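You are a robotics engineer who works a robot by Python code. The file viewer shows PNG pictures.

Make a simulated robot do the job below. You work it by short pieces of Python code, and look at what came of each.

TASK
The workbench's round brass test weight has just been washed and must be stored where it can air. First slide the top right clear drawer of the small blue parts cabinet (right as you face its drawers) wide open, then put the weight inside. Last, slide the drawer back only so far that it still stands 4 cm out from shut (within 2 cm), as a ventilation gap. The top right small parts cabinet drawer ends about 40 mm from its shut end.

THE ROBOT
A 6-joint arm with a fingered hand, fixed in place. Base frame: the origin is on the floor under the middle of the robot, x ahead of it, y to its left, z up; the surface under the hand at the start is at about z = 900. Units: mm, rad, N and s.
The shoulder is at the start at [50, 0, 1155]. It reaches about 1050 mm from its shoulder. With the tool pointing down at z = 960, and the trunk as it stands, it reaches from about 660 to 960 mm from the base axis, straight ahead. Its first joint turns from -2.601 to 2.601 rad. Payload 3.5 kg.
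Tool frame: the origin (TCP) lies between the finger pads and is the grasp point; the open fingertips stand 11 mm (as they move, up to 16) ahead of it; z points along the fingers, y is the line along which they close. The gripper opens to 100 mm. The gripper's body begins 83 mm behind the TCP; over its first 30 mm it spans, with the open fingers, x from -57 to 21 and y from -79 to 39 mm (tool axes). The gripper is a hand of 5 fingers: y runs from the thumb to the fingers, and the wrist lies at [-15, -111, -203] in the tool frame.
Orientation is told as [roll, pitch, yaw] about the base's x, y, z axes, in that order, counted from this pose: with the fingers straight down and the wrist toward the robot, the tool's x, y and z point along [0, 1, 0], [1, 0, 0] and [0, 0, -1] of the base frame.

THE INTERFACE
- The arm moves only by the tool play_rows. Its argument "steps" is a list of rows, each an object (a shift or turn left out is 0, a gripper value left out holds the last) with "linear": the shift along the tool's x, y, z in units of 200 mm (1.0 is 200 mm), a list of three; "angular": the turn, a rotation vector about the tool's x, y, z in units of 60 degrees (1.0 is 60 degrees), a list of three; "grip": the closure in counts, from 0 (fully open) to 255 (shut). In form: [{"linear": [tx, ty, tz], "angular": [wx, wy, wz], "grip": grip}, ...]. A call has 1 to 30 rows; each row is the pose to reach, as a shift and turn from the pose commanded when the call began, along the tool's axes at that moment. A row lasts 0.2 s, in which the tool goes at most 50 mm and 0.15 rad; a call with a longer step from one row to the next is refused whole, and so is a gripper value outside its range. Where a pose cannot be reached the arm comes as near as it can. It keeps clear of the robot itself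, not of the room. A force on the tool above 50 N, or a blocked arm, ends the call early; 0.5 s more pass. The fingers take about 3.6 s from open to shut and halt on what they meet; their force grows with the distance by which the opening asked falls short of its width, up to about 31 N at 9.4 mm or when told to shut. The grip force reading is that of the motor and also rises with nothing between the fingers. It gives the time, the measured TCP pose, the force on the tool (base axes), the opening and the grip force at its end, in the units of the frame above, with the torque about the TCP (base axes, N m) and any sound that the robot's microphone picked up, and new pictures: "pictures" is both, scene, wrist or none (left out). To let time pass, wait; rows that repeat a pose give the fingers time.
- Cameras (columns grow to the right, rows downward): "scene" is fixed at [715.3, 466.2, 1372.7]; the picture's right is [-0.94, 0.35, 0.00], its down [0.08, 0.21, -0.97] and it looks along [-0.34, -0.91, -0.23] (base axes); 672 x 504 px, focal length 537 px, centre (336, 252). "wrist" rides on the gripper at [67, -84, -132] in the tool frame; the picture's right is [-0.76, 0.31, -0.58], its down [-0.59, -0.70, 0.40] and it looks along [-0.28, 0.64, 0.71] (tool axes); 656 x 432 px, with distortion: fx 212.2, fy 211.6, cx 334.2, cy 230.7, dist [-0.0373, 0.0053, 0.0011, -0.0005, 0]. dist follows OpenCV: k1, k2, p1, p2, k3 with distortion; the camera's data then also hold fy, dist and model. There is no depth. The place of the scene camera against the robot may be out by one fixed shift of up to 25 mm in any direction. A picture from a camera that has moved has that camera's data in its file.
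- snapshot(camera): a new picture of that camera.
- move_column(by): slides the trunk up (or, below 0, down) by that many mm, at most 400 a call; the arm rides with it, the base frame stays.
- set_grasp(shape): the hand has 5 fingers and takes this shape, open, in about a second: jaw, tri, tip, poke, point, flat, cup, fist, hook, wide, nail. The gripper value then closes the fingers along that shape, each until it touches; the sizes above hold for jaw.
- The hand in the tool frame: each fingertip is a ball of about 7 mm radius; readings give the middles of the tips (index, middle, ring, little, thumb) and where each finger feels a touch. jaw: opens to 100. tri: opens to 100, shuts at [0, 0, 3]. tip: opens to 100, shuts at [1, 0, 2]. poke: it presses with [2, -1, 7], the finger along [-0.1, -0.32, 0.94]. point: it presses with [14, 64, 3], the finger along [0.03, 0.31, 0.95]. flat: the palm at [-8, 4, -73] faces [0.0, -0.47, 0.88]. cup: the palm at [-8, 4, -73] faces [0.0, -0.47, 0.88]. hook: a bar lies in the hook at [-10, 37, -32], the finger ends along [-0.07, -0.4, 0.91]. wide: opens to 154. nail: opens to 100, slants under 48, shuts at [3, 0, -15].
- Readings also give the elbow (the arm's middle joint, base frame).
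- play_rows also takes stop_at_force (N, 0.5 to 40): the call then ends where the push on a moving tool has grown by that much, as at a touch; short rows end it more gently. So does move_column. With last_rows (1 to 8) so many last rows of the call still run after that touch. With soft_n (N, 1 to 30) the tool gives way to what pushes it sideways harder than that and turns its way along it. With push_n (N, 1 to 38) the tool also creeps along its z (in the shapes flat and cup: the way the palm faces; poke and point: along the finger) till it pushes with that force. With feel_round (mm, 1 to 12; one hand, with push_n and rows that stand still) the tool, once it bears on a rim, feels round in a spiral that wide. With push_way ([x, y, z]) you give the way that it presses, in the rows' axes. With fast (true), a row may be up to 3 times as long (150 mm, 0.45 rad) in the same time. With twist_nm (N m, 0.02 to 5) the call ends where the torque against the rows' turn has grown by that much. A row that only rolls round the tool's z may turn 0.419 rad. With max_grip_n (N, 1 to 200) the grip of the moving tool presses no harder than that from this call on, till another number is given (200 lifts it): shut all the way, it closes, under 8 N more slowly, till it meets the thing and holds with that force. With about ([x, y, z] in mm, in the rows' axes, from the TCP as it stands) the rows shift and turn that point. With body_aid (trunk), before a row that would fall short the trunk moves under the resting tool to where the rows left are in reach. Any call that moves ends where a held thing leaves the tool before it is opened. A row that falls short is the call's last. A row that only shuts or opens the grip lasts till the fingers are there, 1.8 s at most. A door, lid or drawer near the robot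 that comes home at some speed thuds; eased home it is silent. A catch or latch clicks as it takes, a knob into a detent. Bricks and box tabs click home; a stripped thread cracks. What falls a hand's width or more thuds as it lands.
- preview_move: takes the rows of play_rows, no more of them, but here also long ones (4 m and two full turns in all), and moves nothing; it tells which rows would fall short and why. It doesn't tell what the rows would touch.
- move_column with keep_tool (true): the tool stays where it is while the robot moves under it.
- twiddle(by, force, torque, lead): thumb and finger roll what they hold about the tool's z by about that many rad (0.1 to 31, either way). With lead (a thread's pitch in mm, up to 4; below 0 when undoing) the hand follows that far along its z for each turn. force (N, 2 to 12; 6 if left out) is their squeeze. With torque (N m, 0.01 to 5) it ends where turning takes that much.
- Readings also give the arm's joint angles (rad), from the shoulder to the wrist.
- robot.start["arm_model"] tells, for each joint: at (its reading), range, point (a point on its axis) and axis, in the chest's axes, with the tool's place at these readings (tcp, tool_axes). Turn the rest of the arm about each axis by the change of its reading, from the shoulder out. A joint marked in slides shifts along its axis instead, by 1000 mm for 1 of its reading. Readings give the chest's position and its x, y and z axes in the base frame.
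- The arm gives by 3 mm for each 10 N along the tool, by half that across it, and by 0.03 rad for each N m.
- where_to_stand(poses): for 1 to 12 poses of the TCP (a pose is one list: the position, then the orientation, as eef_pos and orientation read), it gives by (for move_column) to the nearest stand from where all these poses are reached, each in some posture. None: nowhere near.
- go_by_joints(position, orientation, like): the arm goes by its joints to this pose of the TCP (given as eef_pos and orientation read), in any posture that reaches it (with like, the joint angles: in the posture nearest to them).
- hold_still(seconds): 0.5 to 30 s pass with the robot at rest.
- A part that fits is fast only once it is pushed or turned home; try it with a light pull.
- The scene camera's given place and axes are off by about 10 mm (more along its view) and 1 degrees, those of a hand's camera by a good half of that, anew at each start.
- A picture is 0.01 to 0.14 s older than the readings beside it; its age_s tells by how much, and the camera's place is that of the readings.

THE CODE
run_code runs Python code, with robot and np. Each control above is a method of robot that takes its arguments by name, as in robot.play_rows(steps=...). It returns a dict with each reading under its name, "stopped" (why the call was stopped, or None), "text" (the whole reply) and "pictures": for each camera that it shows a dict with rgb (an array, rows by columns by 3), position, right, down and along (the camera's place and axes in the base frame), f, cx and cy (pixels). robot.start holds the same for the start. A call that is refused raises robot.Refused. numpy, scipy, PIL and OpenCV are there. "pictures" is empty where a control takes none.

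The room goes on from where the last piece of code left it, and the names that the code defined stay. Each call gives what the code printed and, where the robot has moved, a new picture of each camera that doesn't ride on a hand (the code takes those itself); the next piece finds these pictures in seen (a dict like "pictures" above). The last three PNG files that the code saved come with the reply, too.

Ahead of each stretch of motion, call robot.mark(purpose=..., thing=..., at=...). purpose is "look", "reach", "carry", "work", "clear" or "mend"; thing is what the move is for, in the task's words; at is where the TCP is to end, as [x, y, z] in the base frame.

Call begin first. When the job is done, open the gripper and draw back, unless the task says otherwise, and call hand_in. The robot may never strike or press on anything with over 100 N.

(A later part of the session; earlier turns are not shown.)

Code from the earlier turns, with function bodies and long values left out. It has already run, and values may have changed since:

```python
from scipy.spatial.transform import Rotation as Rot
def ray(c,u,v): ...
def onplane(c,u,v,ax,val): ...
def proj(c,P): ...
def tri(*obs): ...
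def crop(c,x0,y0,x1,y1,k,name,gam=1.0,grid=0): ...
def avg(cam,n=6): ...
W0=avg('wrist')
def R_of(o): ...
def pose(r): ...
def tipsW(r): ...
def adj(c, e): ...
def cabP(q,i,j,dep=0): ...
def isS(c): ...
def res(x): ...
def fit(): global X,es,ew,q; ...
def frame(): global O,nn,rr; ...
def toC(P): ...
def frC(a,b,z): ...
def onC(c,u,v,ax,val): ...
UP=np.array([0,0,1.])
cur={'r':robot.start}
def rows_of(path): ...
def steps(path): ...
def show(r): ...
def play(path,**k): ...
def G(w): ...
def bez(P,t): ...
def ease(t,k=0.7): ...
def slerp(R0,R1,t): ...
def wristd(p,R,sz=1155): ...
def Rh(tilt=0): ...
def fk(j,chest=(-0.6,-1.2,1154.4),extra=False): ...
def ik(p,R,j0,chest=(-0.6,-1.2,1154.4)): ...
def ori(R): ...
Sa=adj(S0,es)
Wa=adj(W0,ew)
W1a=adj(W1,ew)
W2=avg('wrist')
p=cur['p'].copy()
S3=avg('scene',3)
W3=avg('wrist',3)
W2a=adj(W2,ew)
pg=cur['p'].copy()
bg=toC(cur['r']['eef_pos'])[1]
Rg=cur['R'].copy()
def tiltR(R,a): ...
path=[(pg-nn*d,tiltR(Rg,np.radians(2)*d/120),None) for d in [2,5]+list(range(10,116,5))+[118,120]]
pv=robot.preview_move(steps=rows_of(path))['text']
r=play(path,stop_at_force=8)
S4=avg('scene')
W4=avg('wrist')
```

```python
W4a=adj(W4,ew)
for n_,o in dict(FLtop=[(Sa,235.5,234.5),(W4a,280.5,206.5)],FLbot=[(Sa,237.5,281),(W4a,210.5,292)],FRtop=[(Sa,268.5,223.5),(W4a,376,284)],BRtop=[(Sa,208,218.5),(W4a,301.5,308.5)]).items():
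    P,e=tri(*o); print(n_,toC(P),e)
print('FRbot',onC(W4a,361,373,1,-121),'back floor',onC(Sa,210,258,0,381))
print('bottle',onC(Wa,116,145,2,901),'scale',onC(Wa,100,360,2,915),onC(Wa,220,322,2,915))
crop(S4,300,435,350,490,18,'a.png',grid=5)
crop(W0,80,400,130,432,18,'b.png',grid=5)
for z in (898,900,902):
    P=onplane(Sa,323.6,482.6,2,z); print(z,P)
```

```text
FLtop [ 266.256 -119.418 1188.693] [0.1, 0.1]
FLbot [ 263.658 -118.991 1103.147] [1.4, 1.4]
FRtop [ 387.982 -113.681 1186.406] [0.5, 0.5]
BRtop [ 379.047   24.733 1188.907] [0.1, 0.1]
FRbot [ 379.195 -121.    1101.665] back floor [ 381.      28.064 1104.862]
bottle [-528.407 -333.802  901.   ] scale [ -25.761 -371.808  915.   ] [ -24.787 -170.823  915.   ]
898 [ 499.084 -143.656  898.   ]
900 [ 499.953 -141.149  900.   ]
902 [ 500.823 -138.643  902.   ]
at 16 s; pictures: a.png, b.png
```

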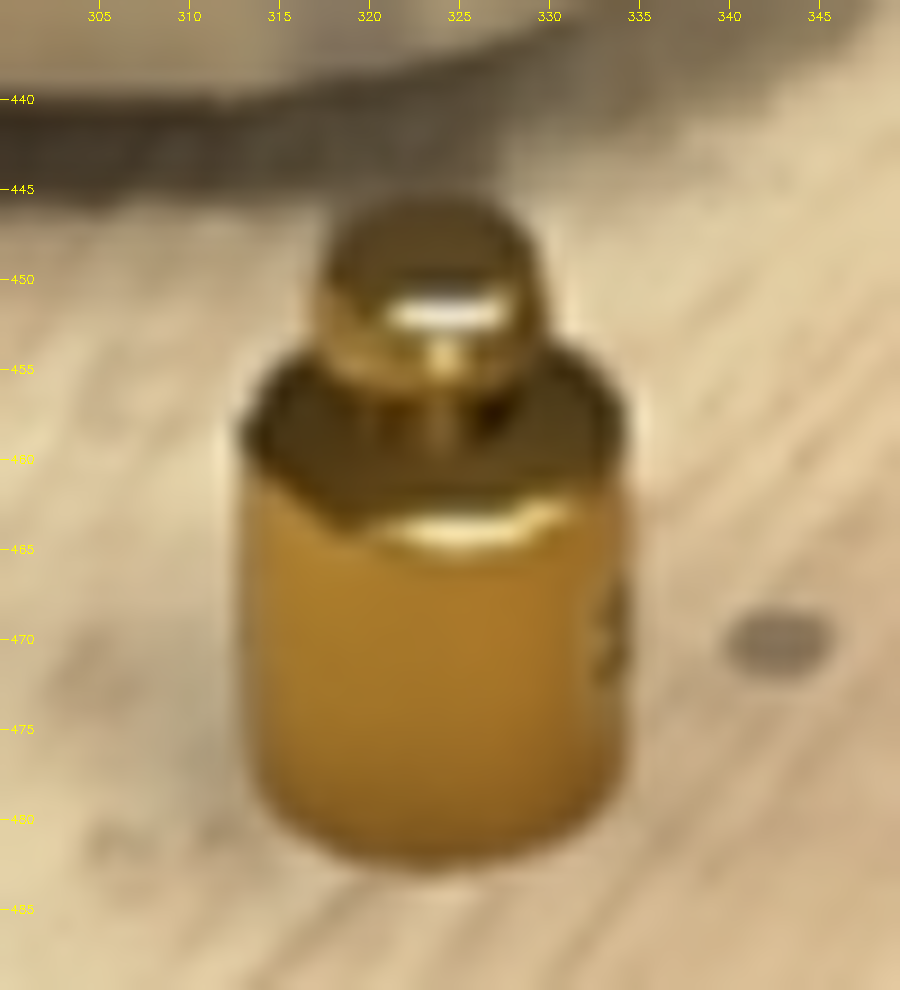

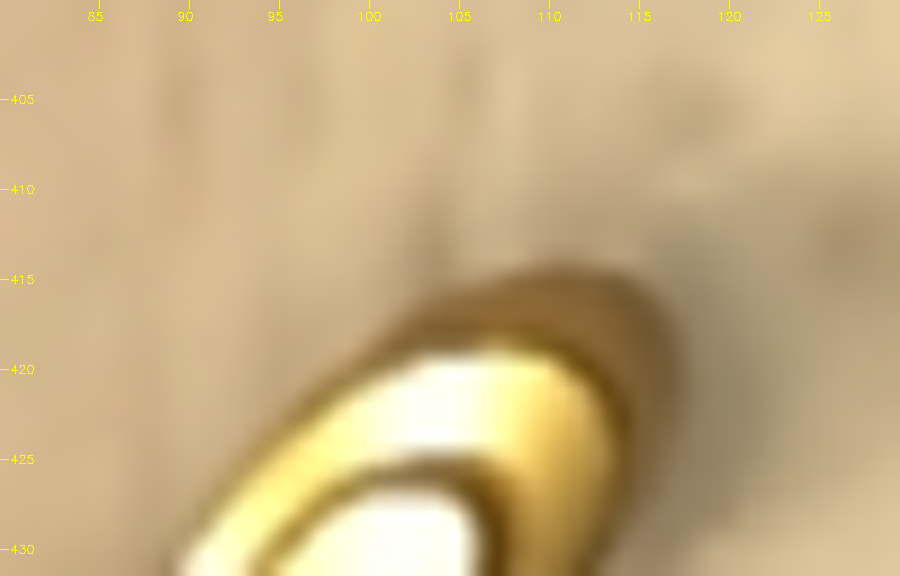

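```python
Pw=onplane(Sa,323.7,476,2,900); print(Pw,toC(Pw))
dep=(Pw+[0,0,25]-Sa['position'])@Sa['along']; print('dia',22*dep/537,'knob',13*dep/537)
for h in (0,30,32,34,36,40,44,48,50,52): print(h,proj(Sa,Pw+[0,0,h]),proj(Wa,Pw+[0,0,h]))
def Rd(phi=0):
    # fingers down; phi=0: tool y along cabinet right
    y=rr*np.cos(phi)+nn*np.sin(phi); z=-UP; return np.stack([np.cross(y,z),y,z],1)
RD=Rd()
aw,bw,_=toC(Pw)
jc=np.array(cur['r']['joint angles'])
a0,b0,z0=toC(cur['p']); Rc=cur['R'].copy(); print(a0,b0,z0)
R9=tiltR(Rc,np.radians(3))
ex=[(cur['p'],Rc,G(26))]
ex+=[(frC(a0-4,b0-4,z0),slerp(Rc,R9,.5),G(36)),(frC(a0-18,b0-8,z0),R9,G(44)),(frC(a0-42,b0-10,z0),R9,G(44)),(frC(a0-72,b0-11,z0),R9,G(44)),(frC(a0-104,b0-13,z0),R9,G(44))]
hover=frC(aw,bw+2.5,1000)
def mk(Rend):
    ctrl=[ex[-1][0],frC(20,-165,1140),frC(aw-20,bw+30,1090),hover]
    N=20
    return ex+[(bez(ctrl,(lambda t:t*.6+.4*(1-(1-t)**2))(i/N)),slerp(R9,Rend,ease(i/N,.35)),G(44)) for i in range(1,N+1)]
path=mk(RD); print(steps(path))
j=jc
for p,R,g in path:
    j=ik(p,R,j); print(j,toC(p).round(),toC(p+R@np.array([-15,-111,-203.])).round(),toC(p+R@np.array([67,-84,-132.])).round())
print(robot.preview_move(steps=rows_of(path+[(frC(aw,bw+2.5,945),RD,None),(frC(aw+50,bw+80,1200),RD,None),(frC(323,-45,1260),RD,None),(frC(323,-45,1150),RD,None)]))['text'])
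for P in [frC(aw,bw+2.5,945),frC(aw+50,bw+80,1200),frC(323,-45,1260),frC(323,-45,1150),frC(323,-160,1220),frC(323,-55,1175)]:
    j=ik(P,RD,j); print(j)
```

```text
[ 495.05 -154.29  900.  ] [  84.557 -370.784  900.   ]
dia 30.395550216328047 knob 17.961006946012027
0 [[323.719 475.995]] [[106.62  426.326]]
30 [[323.339 457.04 ]] [[102.758 431.457]]
32 [[323.313 455.764]] [[102.482 431.823]]
34 [[323.288 454.485]] [[102.204 432.193]]
36 [[323.262 453.205]] [[101.923 432.565]]
40 [[323.211 450.641]] [[101.354 433.32 ]]
44 [[323.159 448.069]] [[100.775 434.089]]
48 [[323.108 445.491]] [[100.184 434.872]]
50 [[323.082 444.199]] [[ 99.885 435.268]]
52 [[323.056 442.906]] [[ 99.583 435.669]]
323.10488321182595 -133.71525037541068 1150.8
(np.float64(38.387214912767455), 0.12816910710345816)
[ 0.883  1.292  0.     0.01  -0.081  1.029  0.106] [ 323. -134. 1151.] [ 338. -325. 1020.] [ 256. -257. 1054.]
[ 0.875  1.281  0.     0.011 -0.071  1.064  0.094] [ 319. -138. 1151.] [ 334. -325. 1015.] [ 252. -258. 1051.]
[ 0.845  1.271  0.     0.011 -0.044  1.099  0.061] [ 305. -142. 1151.] [ 320. -325. 1010.] [ 238. -259. 1048.]
[ 0.794  1.269  0.     0.008 -0.004  1.1    0.006] [ 281. -144. 1151.] [ 296. -327. 1010.] [ 214. -261. 1048.]
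[ 0.73   1.269  0.     0.008  0.046  1.101 -0.063] [ 251. -145. 1151.] [ 266. -328. 1010.] [ 184. -262. 1048.]
[ 0.661  1.27   0.     0.009  0.1    1.105 -0.137] [ 219. -147. 1151.] [ 234. -330. 1010.] [ 152. -264. 1048.]
[ 0.547  1.279  0.     0.005  0.267  1.084 -0.291] [ 181. -153. 1148.] [ 183. -343. 1016.] [ 105. -272. 1054.]
[ 0.443  1.291  0.     0.001  0.444  1.083 -0.443] [ 151. -162. 1144.] [ 137. -359. 1022.] [  64. -283. 1060.]
[ 0.346  1.307  0.    -0.002  0.622  1.104 -0.587] [ 126. -174. 1140.] [  96. -377. 1031.] [  30. -295. 1068.]
[ 0.258  1.327  0.    -0.003  0.797  1.145 -0.718] [ 107. -189. 1134.] [  59. -395. 1040.] [   0. -307. 1077.]
[ 0.178  1.352  0.    -0.004  0.964  1.202 -0.833] [  93. -204. 1128.] [  27. -413. 1052.] [ -24. -320. 1086.]
[ 0.11   1.381  0.    -0.003  1.118  1.273 -0.929] [  82. -220. 1121.] [  -1. -429. 1065.] [ -44. -331. 1096.]
[ 0.052  1.413  0.    -0.     1.261  1.352 -1.005] [  75. -237. 1114.] [ -25. -443. 1080.] [ -60. -340. 1106.]
[ 0.006  1.446  0.     0.003  1.392  1.435 -1.065] [  70. -253. 1106.] [ -44. -454. 1095.] [ -71. -348. 1116.]
[-0.028  1.481  0.     0.007  1.515  1.518 -1.107] [  67. -269. 1097.] [ -60. -462. 1112.] [ -78. -352. 1125.]
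[-0.051  1.515  0.     0.012  1.631  1.599 -1.136] [  66. -284. 1089.] [ -72. -466. 1128.] [ -82. -355. 1134.]
[-0.062  1.547  0.     0.017  1.743  1.675 -1.154] [  66. -298. 1080.] [ -79. -467. 1144.] [ -82. -355. 1142.]
[-0.063  1.577  0.     0.021  1.85   1.744 -1.161] [  67. -311. 1071.] [ -83. -464. 1158.] [ -79. -353. 1148.]
[-0.055  1.603  0.     0.025  1.956  1.806 -1.16 ] [  69. -322. 1062.] [ -83. -459. 1172.] [ -73. -349. 1152.]
[-0.04   1.625  0.     0.029  2.059  1.86  -1.153] [  71. -333. 1053.] [ -81. -451. 1183.] [ -65. -344. 1155.]
[-0.018  1.643  0.     0.032  2.16   1.906 -1.141] [  73. -342. 1044.] [ -75. -441. 1192.] [ -55. -337. 1155.]
[ 0.008  1.655  0.     0.035  2.257  1.944 -1.127] [  76. -350. 1035.] [ -67. -430. 1199.] [ -44. -330. 1153.]
[ 0.037  1.663  0.     0.037  2.349  1.975 -1.111] [  78. -356. 1026.] [ -58. -418. 1203.] [ -33. -322. 1150.]
[ 0.068  1.667  0.     0.039  2.436  1.999 -1.095] [  80. -361. 1017.] [ -47. -406. 1205.] [ -21. -315. 1145.]
[ 0.098  1.666  0.     0.041  2.514  2.017 -1.079] [  83. -365. 1008.] [ -37. -394. 1205.] [ -10. -308. 1139.]
[ 0.126  1.662  0.     0.043  2.584  2.029 -1.065] [  85. -368. 1000.] [ -26. -383. 1203.] [   1. -301. 1132.]
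would fall short: row 9, 10, 11, 12, 13, 14, 15, 16, 17, 18, 19, 26, 28, 29 (row 9: joint 3 at its end (1 is at the shoulder); short by 18.0 mm and 0.07 rad; another posture of the arm reaches the last pose; with body_aid the robot looks for a place from which the rows are in reach)
fingertips at the last pose, as now bent (base frame): [[555.0, -562.0, 1148.0], [544.0, -552.0, 1146.0], [531.0, -539.0, 1150.0], [521.0, -528.0, 1162.0], [560.0, -550.0, 1147.0]]
[ 0.126  1.557  0.     0.041  2.608  1.939 -1.006]
[ 0.283  1.988  0.     0.131  2.43   2.203 -1.435]
[ 0.678  1.966  0.     0.32   2.442  1.949 -1.732]
[ 0.678  1.832  0.     0.285  2.47   1.846 -1.644]
[ 0.657  1.976  0.     0.199  2.437  1.969 -1.724]
[ 0.676  1.867  0.     0.282  2.464  1.874 -1.665]
at 16 s; pictures: scene
```

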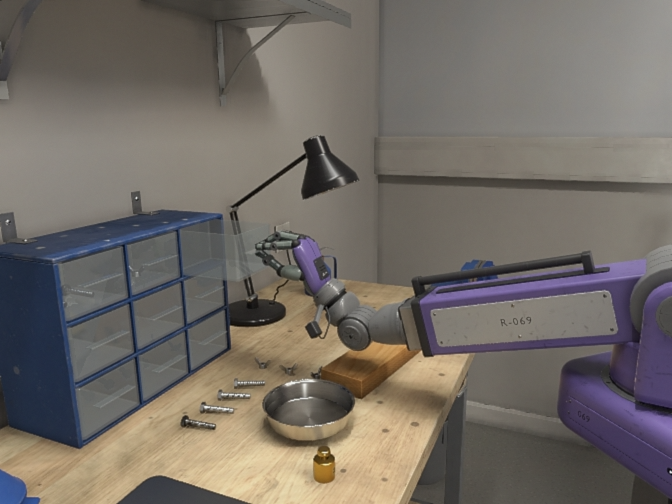

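```python
PH=np.radians(11); RW=Rd(PH)
grasp=frC(aw,bw,941)+RW@np.array([2.2,0,0])
hover=grasp+[0,0,45]
je=ik(ex[-1][0],ex[-1][1],jc); jp=ik(ex[-2][0],ex[-2][1],jc)
jh=ik(hover,RW,[.12,1.66,0,.03,2.6,1.9,-1.1]); jg=ik(grasp,RW,jh); print(jh,jg)
c1=je+(je-jp)*5; c1[3]=0.02; c1[4]=0.9; c1[6]=-0.9; c1[1]=1.33;c1[5]=1.2
c2=jh+(jh-jg)*1.3; c2[4]=2.3;c2[5]=1.85;c2[0]=jh[0]-0.0;c2[3]=.02;c2[6]=jh[6]-.05
N=22
path=ex+[fk(bez([je,c1,c2,jh],i/N))+(G(44),) for i in range(1,N+1)]
path[-1]=(hover,RW,G(44))
print(steps(path))
j=jc
for p,R,g in path:
    j=ik(p,R,j); print(j,toC(p).round(),toC(p+R@np.array([-15,-111,-203.])).round(),toC(p+R@np.array([67,-84,-132.])).round())
print(robot.preview_move(steps=rows_of(path+[(grasp,RW,None)]))['text'])
```

```text
[ 0.107  1.638  0.     0.023  2.542  1.914 -1.208] [ 0.107  1.548  0.     0.022  2.558  1.84  -1.155]
(np.float64(32.0624390837627), 0.13121545769898588)
[ 0.883  1.292  0.     0.01  -0.081  1.029  0.106] [ 323. -134. 1151.] [ 338. -325. 1020.] [ 256. -257. 1054.]
[ 0.875  1.281  0.     0.011 -0.071  1.064  0.094] [ 319. -138. 1151.] [ 334. -325. 1015.] [ 252. -258. 1051.]
[ 0.845  1.271  0.     0.011 -0.044  1.099  0.061] [ 305. -142. 1151.] [ 320. -325. 1010.] [ 238. -259. 1048.]
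[ 0.794  1.269  0.     0.008 -0.004  1.1    0.006] [ 281. -144. 1151.] [ 296. -327. 1010.] [ 214. -261. 1048.]
[ 0.73   1.269  0.     0.008  0.046  1.101 -0.063] [ 251. -145. 1151.] [ 266. -328. 1010.] [ 184. -262. 1048.]
[ 0.661  1.27   0.     0.009  0.1    1.105 -0.137] [ 219. -147. 1151.] [ 234. -330. 1010.] [ 152. -264. 1048.]
[ 0.615  1.28   0.     0.011  0.212  1.122 -0.238] [ 214. -148. 1157.] [ 212. -331. 1015.] [ 136. -260. 1056.]
[ 0.571  1.295  0.     0.012  0.331  1.144 -0.335] [ 212. -150. 1163.] [ 191. -332. 1021.] [ 122. -257. 1066.]
[ 0.528  1.312  0.     0.013  0.456  1.172 -0.426] [ 213. -153. 1169.] [ 171. -333. 1029.] [ 110. -254. 1078.]
[ 0.488  1.333  0.     0.014  0.585  1.205 -0.513] [ 215. -157. 1173.] [ 151. -335. 1039.] [  99. -251. 1091.]
[ 0.449  1.357  0.     0.015  0.718  1.243 -0.594] [ 218. -162. 1174.] [ 132. -338. 1050.] [  90. -250. 1104.]
[ 0.412  1.382  0.     0.016  0.853  1.284 -0.671] [ 221. -168. 1172.] [ 114. -341. 1062.] [  83. -249. 1117.]
[ 0.376  1.409  0.     0.017  0.989  1.328 -0.742] [ 224. -174. 1167.] [  97. -345. 1075.] [  76. -249. 1128.]
[ 0.343  1.436  0.     0.017  1.126  1.374 -0.808] [ 226. -182. 1159.] [  81. -349. 1089.] [  71. -250. 1138.]
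[ 0.312  1.465  0.     0.018  1.263  1.422 -0.87 ] [ 225. -191. 1147.] [  66. -354. 1103.] [  66. -251. 1147.]
[ 0.283  1.493  0.     0.019  1.398  1.471 -0.926] [ 222. -201. 1133.] [  53. -359. 1116.] [  61. -254. 1153.]
[ 0.256  1.52   0.     0.019  1.53   1.521 -0.977] [ 215. -213. 1118.] [  40. -365. 1130.] [  56. -257. 1157.]
[ 0.231  1.547  0.     0.019  1.659  1.571 -1.023] [ 206. -226. 1101.] [  29. -371. 1143.] [  50. -262. 1159.]
[ 0.208  1.571  0.     0.02   1.784  1.619 -1.065] [ 193. -240. 1085.] [  19. -376. 1156.] [  43. -267. 1160.]
[ 0.187  1.594  0.     0.02   1.903  1.667 -1.101] [ 179. -255. 1070.] [  11. -382. 1167.] [  36. -273. 1160.]
[ 0.169  1.614  0.     0.02   2.016  1.712 -1.132] [ 164. -271. 1056.] [   3. -387. 1177.] [  28. -280. 1158.]
[ 0.153  1.631  0.     0.021  2.121  1.754 -1.158] [ 148. -288. 1043.] [  -3. -392. 1185.] [  20. -287. 1156.]
[ 0.139  1.644  0.     0.021  2.218  1.793 -1.179] [ 133. -305. 1032.] [  -8. -396. 1192.] [  12. -294. 1152.]
[ 0.128  1.653  0.     0.021  2.306  1.828 -1.195] [ 118. -321. 1022.] [ -13. -400. 1197.] [   5. -301. 1148.]
[ 0.119  1.658  0.     0.022  2.383  1.858 -1.206] [ 106. -336. 1013.] [ -16. -402. 1199.] [  -1. -307. 1143.]
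[ 0.113  1.657  0.     0.022  2.449  1.883 -1.211] [  96. -349. 1005.] [ -19. -404. 1198.] [  -6. -312. 1136.]
[ 0.109  1.651  0.     0.022  2.502  1.902 -1.212] [  88. -360.  996.] [ -21. -405. 1195.] [  -9. -316. 1128.]
[ 0.107  1.638  0.     0.023  2.542  1.914 -1.208] [  84. -369.  986.] [ -22. -405. 1189.] [ -11. -319. 1118.]
every row is in reach
fingertips at the last pose, as now bent (base frame): [[499.0, -165.0, 938.0], [486.0, -157.0, 935.0], [471.0, -146.0, 939.0], [459.0, -138.0, 951.0], [501.0, -152.0, 937.0]]
at 16 s; pictures: scene
```

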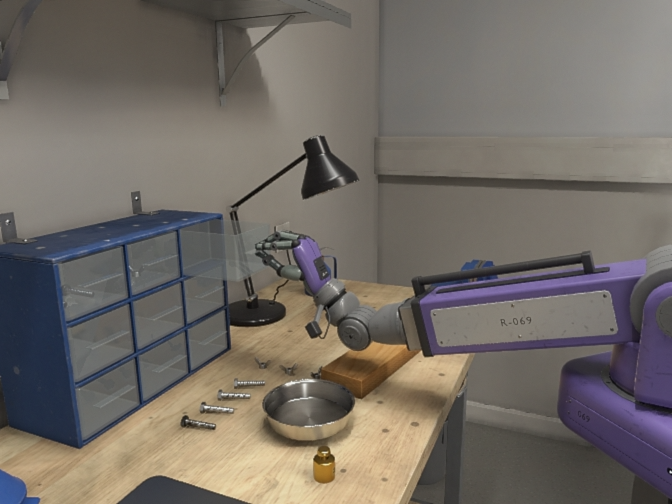

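```python
ctrl=[ex[-1][0],frC(35,-140,1140),frC(aw-12,bw+55,1085),hover]
N=20
path=ex+[(bez(ctrl,(lambda t:t*.75+.25*(1-(1-t)**2))(i/N)),slerp(R9,RW,ease(i/N,.35)),G(44)) for i in range(1,N+1)]
print(steps(path))
j=jc
for p,R,g in path:
    j=ik(p,R,j); print(j,toC(p).round(),toC(p+R@np.array([-15,-111,-203.])).round(),toC(p+R@np.array([67,-84,-132.])).round())
print(robot.preview_move(steps=rows_of(path+[(grasp,RW,None)]))['text'])
```

```text
(np.float64(32.0624390837627), 0.12254675184913673)
[ 0.883  1.292  0.     0.01  -0.081  1.029  0.106] [ 323. -134. 1151.] [ 338. -325. 1020.] [ 256. -257. 1054.]
[ 0.875  1.281  0.     0.011 -0.071  1.064  0.094] [ 319. -138. 1151.] [ 334. -325. 1015.] [ 252. -258. 1051.]
[ 0.845  1.271  0.     0.011 -0.044  1.099  0.061] [ 305. -142. 1151.] [ 320. -325. 1010.] [ 238. -259. 1048.]
[ 0.794  1.269  0.     0.008 -0.004  1.1    0.006] [ 281. -144. 1151.] [ 296. -327. 1010.] [ 214. -261. 1048.]
[ 0.73   1.269  0.     0.008  0.046  1.101 -0.063] [ 251. -145. 1151.] [ 266. -328. 1010.] [ 184. -262. 1048.]
[ 0.661  1.27   0.     0.009  0.1    1.105 -0.137] [ 219. -147. 1151.] [ 234. -330. 1010.] [ 152. -264. 1048.]
[ 0.566  1.282  0.     0.007  0.246  1.071 -0.27 ] [ 187. -147. 1148.] [ 190. -338. 1017.] [ 112. -268. 1054.]
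[ 0.477  1.297  0.     0.005  0.407  1.051 -0.407] [ 161. -152. 1145.] [ 150. -350. 1024.] [  77. -274. 1061.]
[ 0.393  1.315  0.     0.002  0.576  1.049 -0.546] [ 139. -159. 1141.] [ 114. -363. 1033.] [  46. -282. 1069.]
[ 0.315  1.337  0.     0.     0.75   1.066 -0.681] [ 121. -169. 1135.] [  81. -378. 1044.] [  18. -292. 1078.]
[ 0.244  1.362  0.    -0.001  0.92   1.101 -0.806] [ 107. -181. 1129.] [  51. -394. 1056.] [  -5. -302. 1087.]
[ 0.18   1.391  0.    -0.002  1.083  1.152 -0.919] [  96. -194. 1123.] [  24. -408. 1070.] [ -24. -311. 1096.]
[ 0.124  1.422  0.    -0.001  1.235  1.215 -1.014] [  88. -209. 1116.] [   1. -421. 1084.] [ -40. -320. 1106.]
[ 0.077  1.455  0.     0.     1.375  1.288 -1.093] [  82. -224. 1108.] [ -18. -433. 1100.] [ -53. -328. 1116.]
[ 0.04   1.488  0.     0.003  1.505  1.365 -1.154] [  77. -239. 1099.] [ -34. -442. 1116.] [ -62. -334. 1125.]
[ 0.012  1.521  0.     0.006  1.625  1.444 -1.201] [  75. -254. 1091.] [ -46. -448. 1131.] [ -67. -338. 1133.]
[-0.005  1.552  0.     0.009  1.737  1.52  -1.234] [  73. -269. 1081.] [ -55. -451. 1146.] [ -70. -341. 1140.]
[-0.014  1.58   0.     0.012  1.844  1.593 -1.255] [  73. -284. 1072.] [ -60. -452. 1160.] [ -69. -341. 1145.]
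[-0.015  1.604  0.     0.015  1.947  1.66  -1.266] [  73. -298. 1062.] [ -63. -450. 1172.] [ -66. -341. 1149.]
[-0.008  1.623  0.     0.018  2.046  1.72  -1.269] [  75. -311. 1051.] [ -62. -447. 1181.] [ -61. -339. 1150.]
[ 0.004  1.638  0.     0.02   2.141  1.773 -1.266] [  76. -324. 1041.] [ -58. -441. 1189.] [ -54. -337. 1150.]
[ 0.021  1.648  0.     0.021  2.233  1.817 -1.259] [  78. -335. 1030.] [ -53. -435. 1194.] [ -46. -333. 1147.]
[ 0.041  1.652  0.     0.022  2.32   1.853 -1.248] [  79. -345. 1019.] [ -46. -427. 1196.] [ -38. -330. 1142.]
[ 0.063  1.652  0.     0.022  2.401  1.881 -1.235] [  81. -354. 1008.] [ -38. -419. 1196.] [ -28. -326. 1135.]
[ 0.086  1.647  0.     0.023  2.476  1.901 -1.221] [  83. -362.  997.] [ -30. -412. 1194.] [ -19. -322. 1127.]
[ 0.107  1.638  0.     0.023  2.542  1.914 -1.208] [  84. -369.  986.] [ -22. -405. 1189.] [ -11. -319. 1118.]
would fall short: row 10, 11, 12, 13, 14, 15 (row 10: joint 3 at its end (1 is at the shoulder); short by 11.0 mm and 0.052 rad; another posture of the arm reaches the last pose; with body_aid the robot looks for a place from which the rows are in reach)
fingertips at the last pose, as now bent (base frame): [[499.0, -165.0, 938.0], [486.0, -157.0, 935.0], [471.0, -146.0, 939.0], [459.0, -138.0, 951.0], [501.0, -152.0, 937.0]]
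at 16 s; pictures: scene
```

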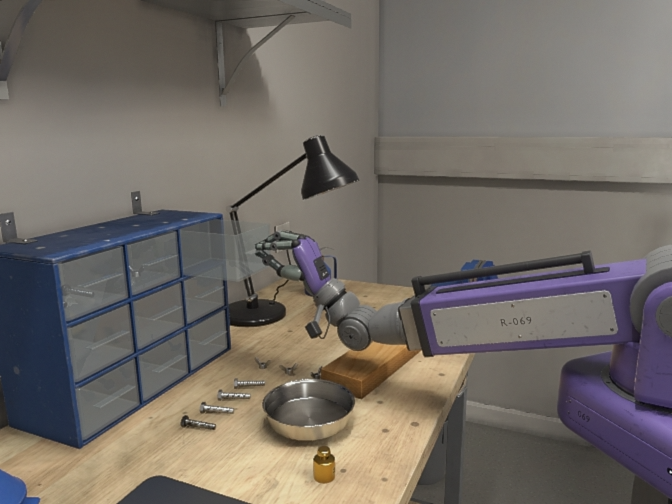

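```python
j=jc; p2=[]
for k,(p,R,g) in enumerate(path):
    j=ik(p,R,j)
    if k>=len(ex):
        m=0.010+0.0006*(k-len(ex))
        if j[3]<m: jj=j.copy(); jj[3]=m; p=fk(jj)[0]
    p2.append((p,R,g))
path=p2; print(steps(path))
pv=robot.preview_move(steps=rows_of(path))['text']; print(pv)
assert 'would fall short' not in pv
robot.mark(purpose='clear',thing='tab of the top right clear drawer',at=list(map(float,path[0][0])))
r=play(path[:1])
assert r['grip_width']>18
robot.mark(purpose='reach',thing='round brass test weight',at=list(map(float,grasp)))
r=play(path[1:]); r5=r
S5=avg('scene');W5=avg('wrist')
crop(W5,220,220,400,380,6,'a.png',grid=10)
crop(S5,260,370,380,500,8,'b.png',grid=10)
crop(S5,160,195,310,315,8,'c.png',grid=10)
```

```text
(np.float64(32.45641595510627), 0.12254675184913673)
every row is in reach
fingertips at the last pose, as now bent (base frame): [[498.0, -165.0, 982.0], [486.0, -156.0, 980.0], [471.0, -146.0, 984.0], [459.0, -138.0, 996.0], [501.0, -152.0, 981.0]]
time_s: 18.6
eef_pos: [493.4, -489.6, 1152.6]
orientation: [3.131, -1.462, 2.364]
contact_force: [0.2, 0.6, 1.1]
mean force: [-0.19, -0.07, -1.72]
moment: [0.02, 0.03, 0.02]
grip_width: 24.8
gripper_force: 0.1
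shape: jaw
fingertips: [[6.2, 19.4, 4.1], [-11.5, 20.0, 4.3], [-27.9, 21.0, 0.9], [-43.3, 22.1, -11.1], [-0.1, -20.6, 3.3]]
joint angles: [0.885, 1.293, 0.0, 0.01, -0.08, 1.035, 0.108]
elbow: [288.2, -291.5, 1043.7]
joints allow a turn about the tool's z of: [0.698, -1.222]
trunk travel left (down, up): [-650.0, 60.0]
chest position: [0.3, 0.1, 1154.0]
chest axes: [[1.0, 0.0, -0.0001], [0.0, 1.0, 0.0003], [0.0001, -0.0003, 1.0]]
t 18.6 stopped None C [ 321.838 -133.859 1152.6  ] pos [493.4, -489.6, 1152.6] ori [3.131, -1.462, 2.364]
 F(a,b,z) [-0.565 -0.285  1.1  ] M [0.02, 0.03, 0.02] w 24.8 gf 0.1
time_s: 24.8
eef_pos: [495.7, -155.8, 983.4]
orientation: [0.005, -0.003, -2.166]
contact_force: [-0.6, 0.3, -0.2]
moment: [0.04, -0.02, 0.02]
grip_width: 41.5
gripper_force: 0.2
shape: jaw
fingertips: [[6.4, 28.5, 3.5], [-10.8, 29.3, 3.9], [-27.4, 28.6, 0.4], [-42.3, 31.5, -11.5], [-0.4, -30.6, 2.4]]
joint angles: [0.11, 1.637, 0.0, 0.019, 2.538, 1.908, -1.206]
elbow: [449.1, -44.8, 1179.7]
joints allow a turn about the tool's z of: [0.175, -0.175]
trunk travel left (down, up): [-650.0, 60.0]
chest position: [1.1, -0.4, 1155.4]
chest axes: [[1.0, 0.0, -0.0005], [0.0, 1.0, -0.0004], [0.0005, 0.0004, 1.0]]
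t 24.8 stopped None C [  85.159 -369.254  983.4  ] pos [495.7, -155.8, 983.4] ori [0.005, -0.003, -2.166]
 F(a,b,z) [ 0.215 -0.636 -0.2  ] M [0.04, -0.02, 0.02] w 41.5 gf 0.2
at 25 s; pictures: scene, a.png, b.png, c.png
```

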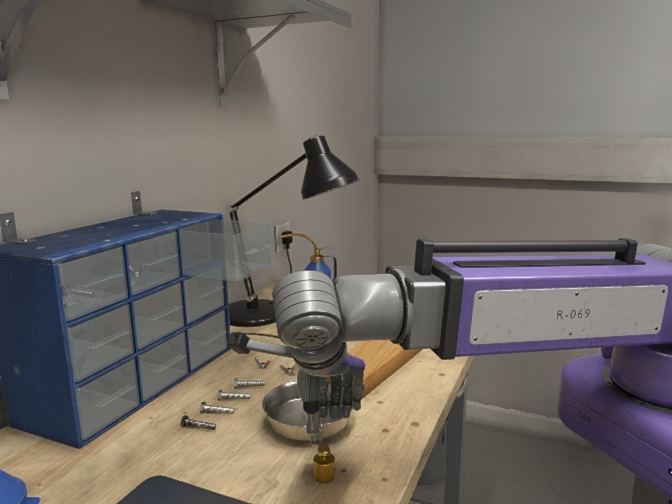

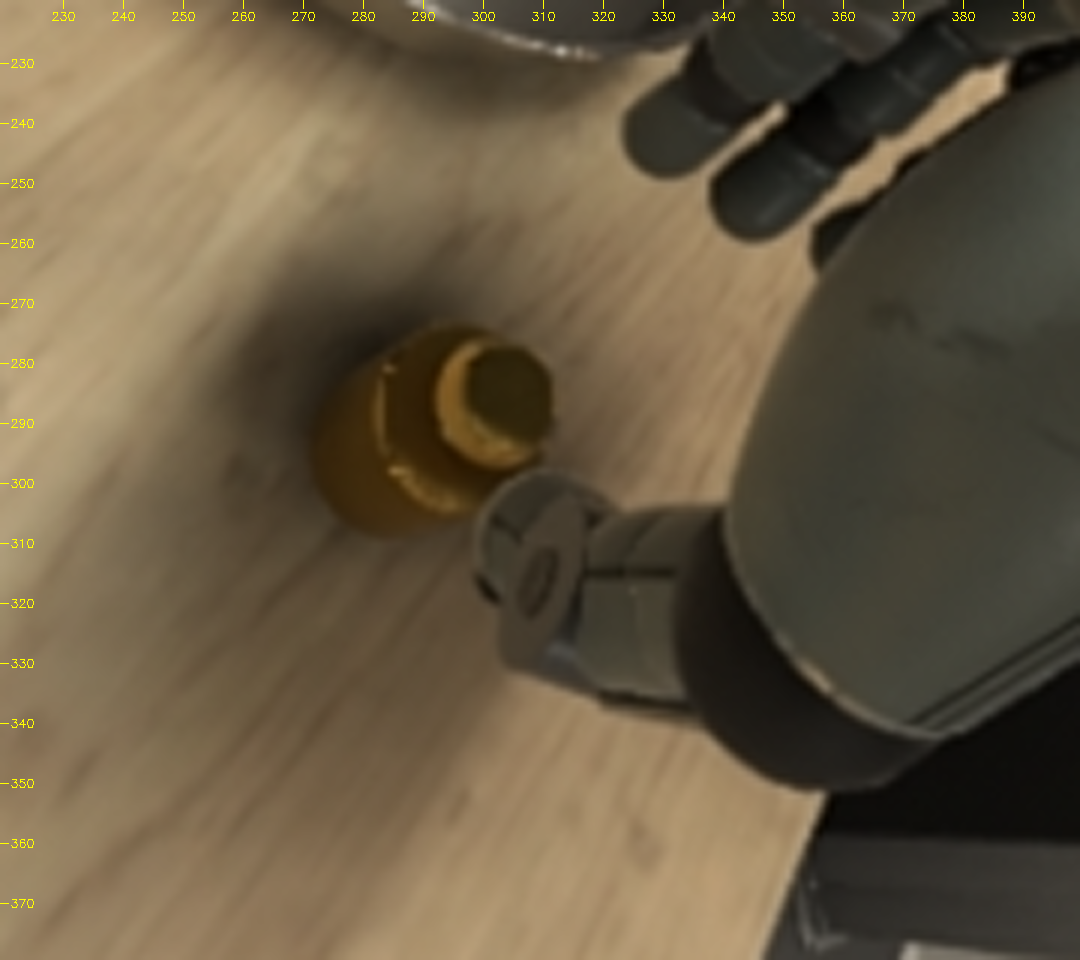

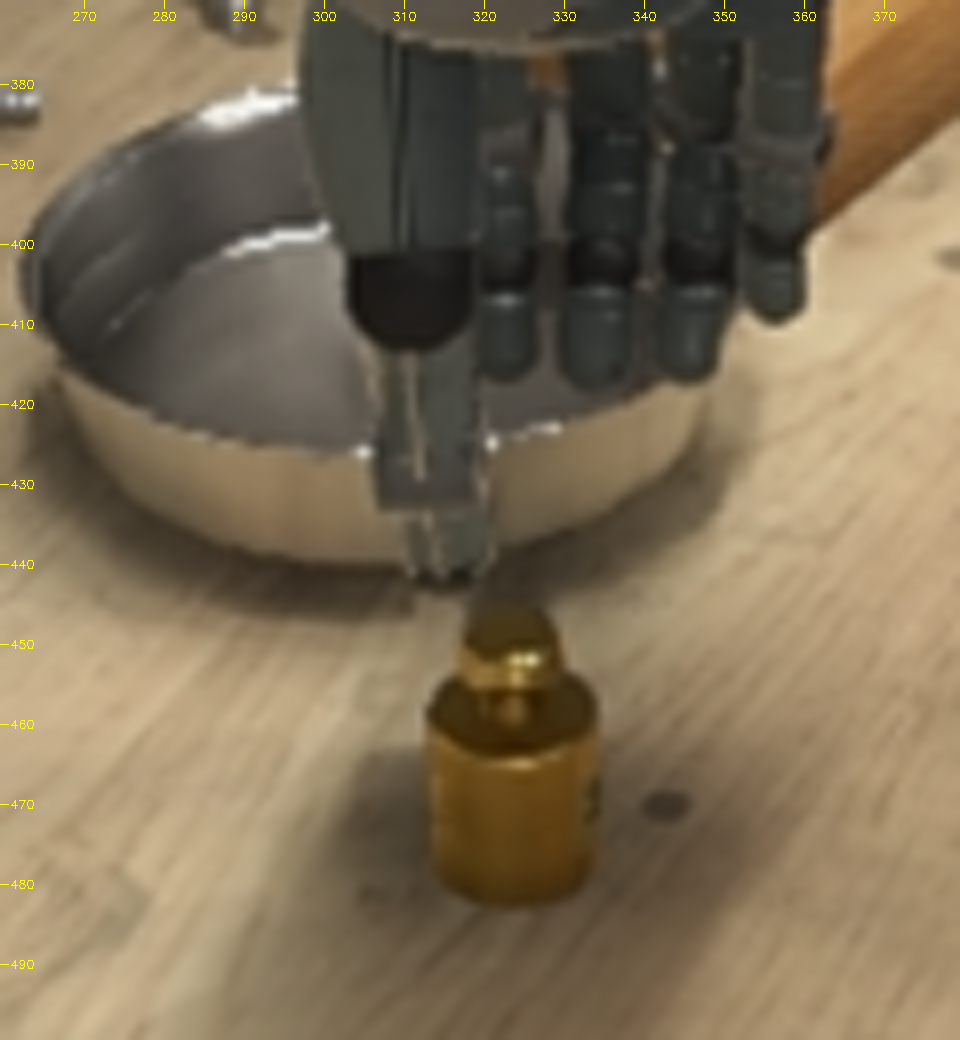

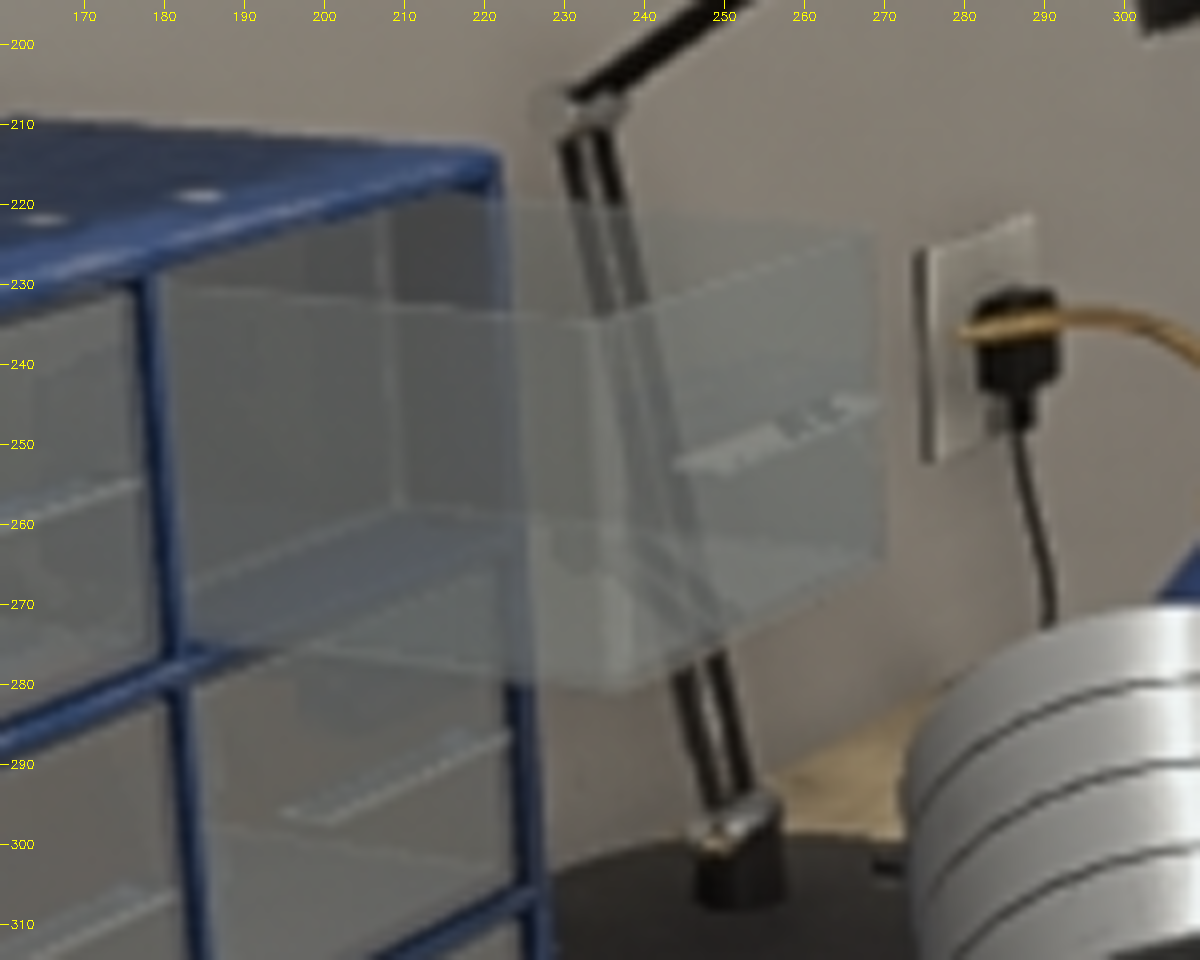

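```python
T5=tipsW(r5); W5a=adj(W5,ew)
ps=proj(Sa,T5); pw=proj(W5a,T5); print(ps,pw)
ds=np.mean([np.array([322.5,412.7])-ps[0],np.array([334,413.5])-ps[1],np.array([345.3,412.8])-ps[2],np.array([356.3,406])-ps[3],np.array([315.5,437])-ps[4]],0)
dw=np.mean([np.array([330.7,241.7])-pw[0],np.array([345,252.3])-pw[1]],0); print(ds,dw)
p5,R5=pose(r5)
for n_,(s_,w_) in dict(knobtop=((323.3,448.5),(304.3,285.5)),knobmid=((323.3,451.3),(302,286.7)),bodytop=((323.5,458.3),(296.3,289.3)),bottom=((323.7,476),(284.3,294.7))).items():
    P,e=tri((Sa,*(s_-ds)),(W5a,*(w_-dw))); print(n_,P,toC(P),e,'tool',R5.T@(P-p5))
print('pan near rim',onC(W5a,312,228,2,932))
```

```text
[[322.479 412.762]
 [334.473 414.094]
 [345.911 413.451]
 [356.797 405.892]
 [316.311 436.192]] [[331.105 239.773]
 [345.988 250.35 ]
 [362.002 259.932]
 [383.857 262.355]
 [313.054 307.829]]
[-0.474 -0.078] [-0.696  1.939]
knobtop [ 494.22  -154.585  942.664] [  85.354 -371.158  942.664] [0.2, 0.2] tool [-2.11  -0.299 40.725]
knobmid [ 494.354 -154.445  938.425] [  85.161 -371.164  938.425] [0.2, 0.2] tool [-2.099 -0.502 44.964]
bodytop [ 494.441 -154.452  927.346] [  85.104 -371.097  927.346] [0.4, 0.4] tool [-2.079 -0.578 56.043]
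bottom [ 494.519 -154.723  899.197] [  85.239 -370.85   899.197] [0.3, 0.3] tool [-2.003 -0.482 84.193]
pan near rim [ 146.779 -343.097  932.   ]
at 25 s; pictures: none, as the robot has not moved
```

```python
cur['p'],cur['R']=pose(r5)
c0=cur['p'].copy(); Rc=cur['R'].copy()
grasp=np.array([494.35,-154.5,941.0])+RW@np.array([1.8,0,0])
robot.mark(purpose='reach',thing='round brass test weight',at=list(map(float,grasp)))
path=[(c0+(grasp-c0)*t,slerp(Rc,RW,t),G(44-10*t)) for t in (.15,.42,.7,.9,1)]
r=play(path)
S6=avg('scene',3);W6=avg('wrist',3)
crop(W6,240,200,400,360,6,'a.png',grid=10)
p6,R6=pose(r); d=R6.T@(np.array([494.35,-154.5,938.4])-p6); print('knob in tool',d)
if abs(d[0]+2)<2 and abs(d[1])<2.5 and 1<d[2]<4.5 and not r['stopped']:
    r=play([(grasp,RW,255)],max_grip_n=12)
S7=avg('scene',3);W7=avg('wrist',3)
crop(W7,240,200,400,360,6,'b.png',grid=10,gam=.7)
crop(S7,280,400,380,500,8,'c.png',grid=10,gam=.7)
```

```text
time_s: 26.2
eef_pos: [498.5, -156.0, 943.3]
orientation: [0.004, 0.003, -2.169]
contact_force: [0.6, 0.0, 0.1]
moment: [0.05, -0.01, 0.0]
grip_width: 34.2
gripper_force: 0.0
shape: jaw
fingertips: [[5.4, 24.2, 4.3], [-10.6, 23.4, 4.4], [-27.2, 25.5, -0.2], [-42.6, 26.6, -11.2], [-0.9, -25.1, 2.8]]
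joint angles: [0.113, 1.557, 0.0, 0.021, 2.559, 1.84, -1.161]
elbow: [447.4, -45.7, 1148.2]
joints allow a turn about the tool's z of: [0.349, -0.175]
trunk travel left (down, up): [-650.0, 60.0]
chest position: [1.1, -0.4, 1155.4]
chest axes: [[1.0, 0.0, -0.0005], [0.0, 1.0, -0.0005], [0.0005, 0.0005, 1.0]]
t 26.2 stopped None C [  83.312 -367.14   943.3  ] pos [498.5, -156.0, 943.3] ori [0.004, 0.003, -2.169]
 F(a,b,z) [-0.426  0.422  0.1  ] M [0.05, -0.01, 0.0] w 34.2 gf 0.0
knob in tool [-4.294  1.112  4.88 ]
at 26 s; pictures: scene, a.png, b.png, c.png
```

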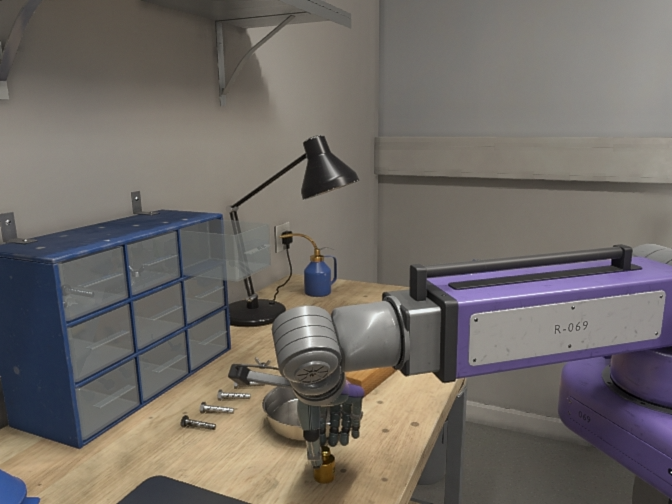

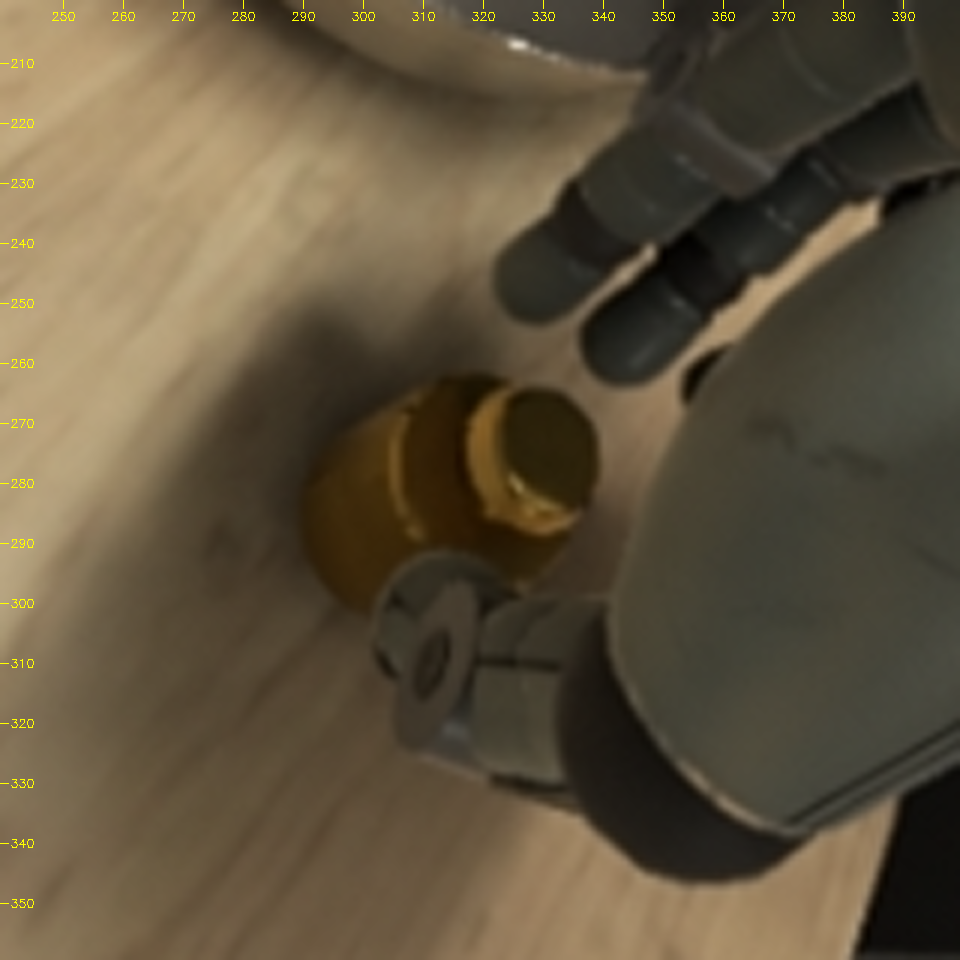

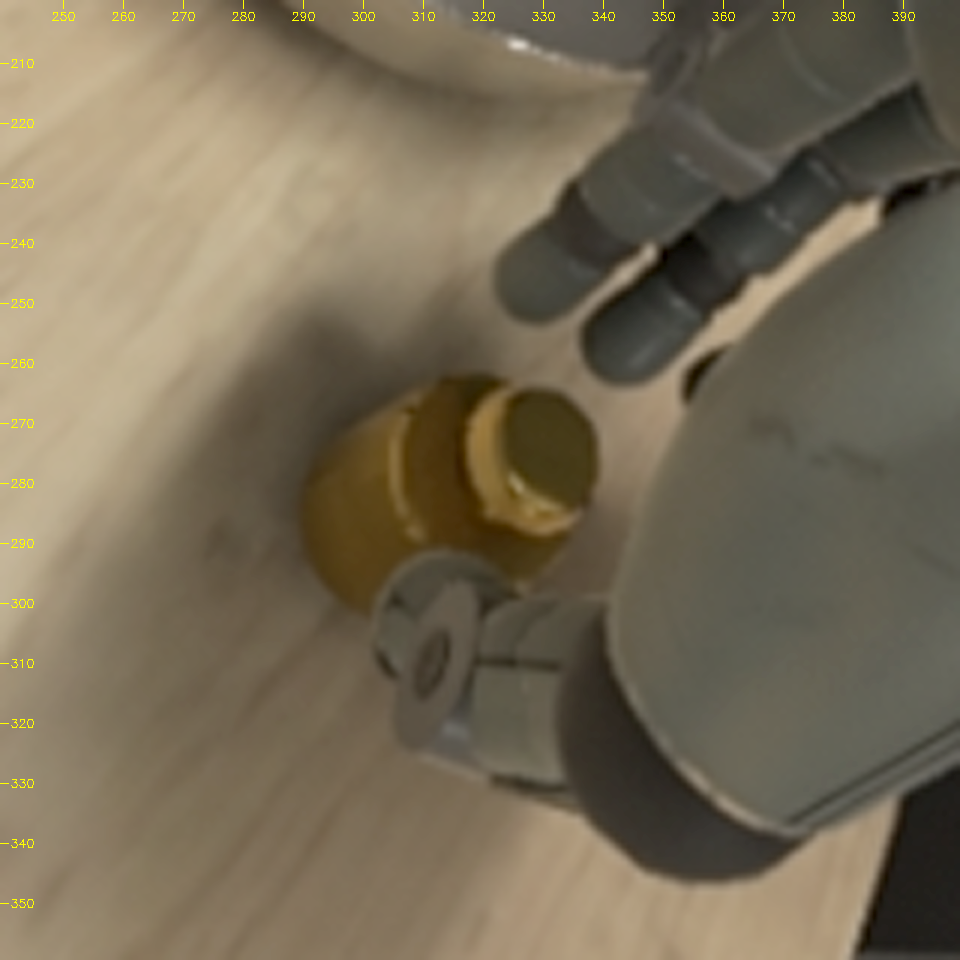

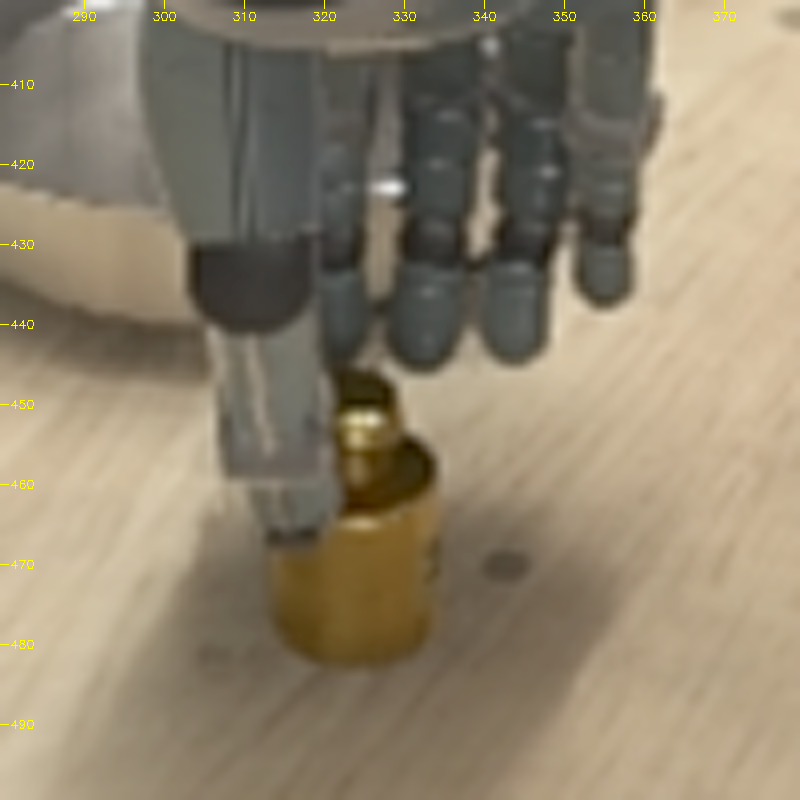

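```python
g2=cur['p']+RW@np.array([-2.3,0.7,2.7])
r=play([(g2,RW,G(29)),(g2,RW,255)],max_grip_n=12); r7=r
S7=avg('scene',3);W7=avg('wrist',3)
crop(W7,240,200,400,360,6,'b.png',grid=10,gam=.7)
crop(S7,280,400,380,500,8,'c.png',grid=10,gam=.7)
```

```text
time_s: 28.3
eef_pos: [496.1, -156.4, 941.4]
orientation: [0.004, 0.003, -2.169]
contact_force: [-0.1, -0.1, 0.1]
moment: [0.02, -0.08, -0.02]
grip_width: 12.7
gripper_force: 8.8
shape: jaw
fingertips: [[6.2, 15.4, 3.9], [-11.8, 11.6, 3.8], [-27.4, 8.6, 0.4], [-41.2, 11.1, -11.7], [1.1, -12.7, 2.2]]
touch: [[3.3, 10.3, 1.8], [-8.3, 8.6, 1.3], -, -, [0.1, -7.9, 2.7]]
joint angles: [0.112, 1.552, 0.0, 0.017, 2.56, 1.834, -1.157]
elbow: [446.0, -44.0, 1148.3]
joints allow a turn about the tool's z of: [0.349, 0.0]
trunk travel left (down, up): [-650.0, 60.0]
chest position: [1.2, -0.4, 1155.4]
chest axes: [[1.0, 0.0, -0.0006], [0.0, 1.0, -0.0004], [0.0006, 0.0004, 1.0]]
t 28.3 stopped None C [  85.297 -368.546  941.4  ] pos [496.1, -156.4, 941.4] ori [0.004, 0.003, -2.169]
 F(a,b,z) [0.141 0.001 0.1  ] M [0.02, -0.08, -0.02] w 12.7 gf 8.8
at 28 s; pictures: scene, b.png, c.png
```

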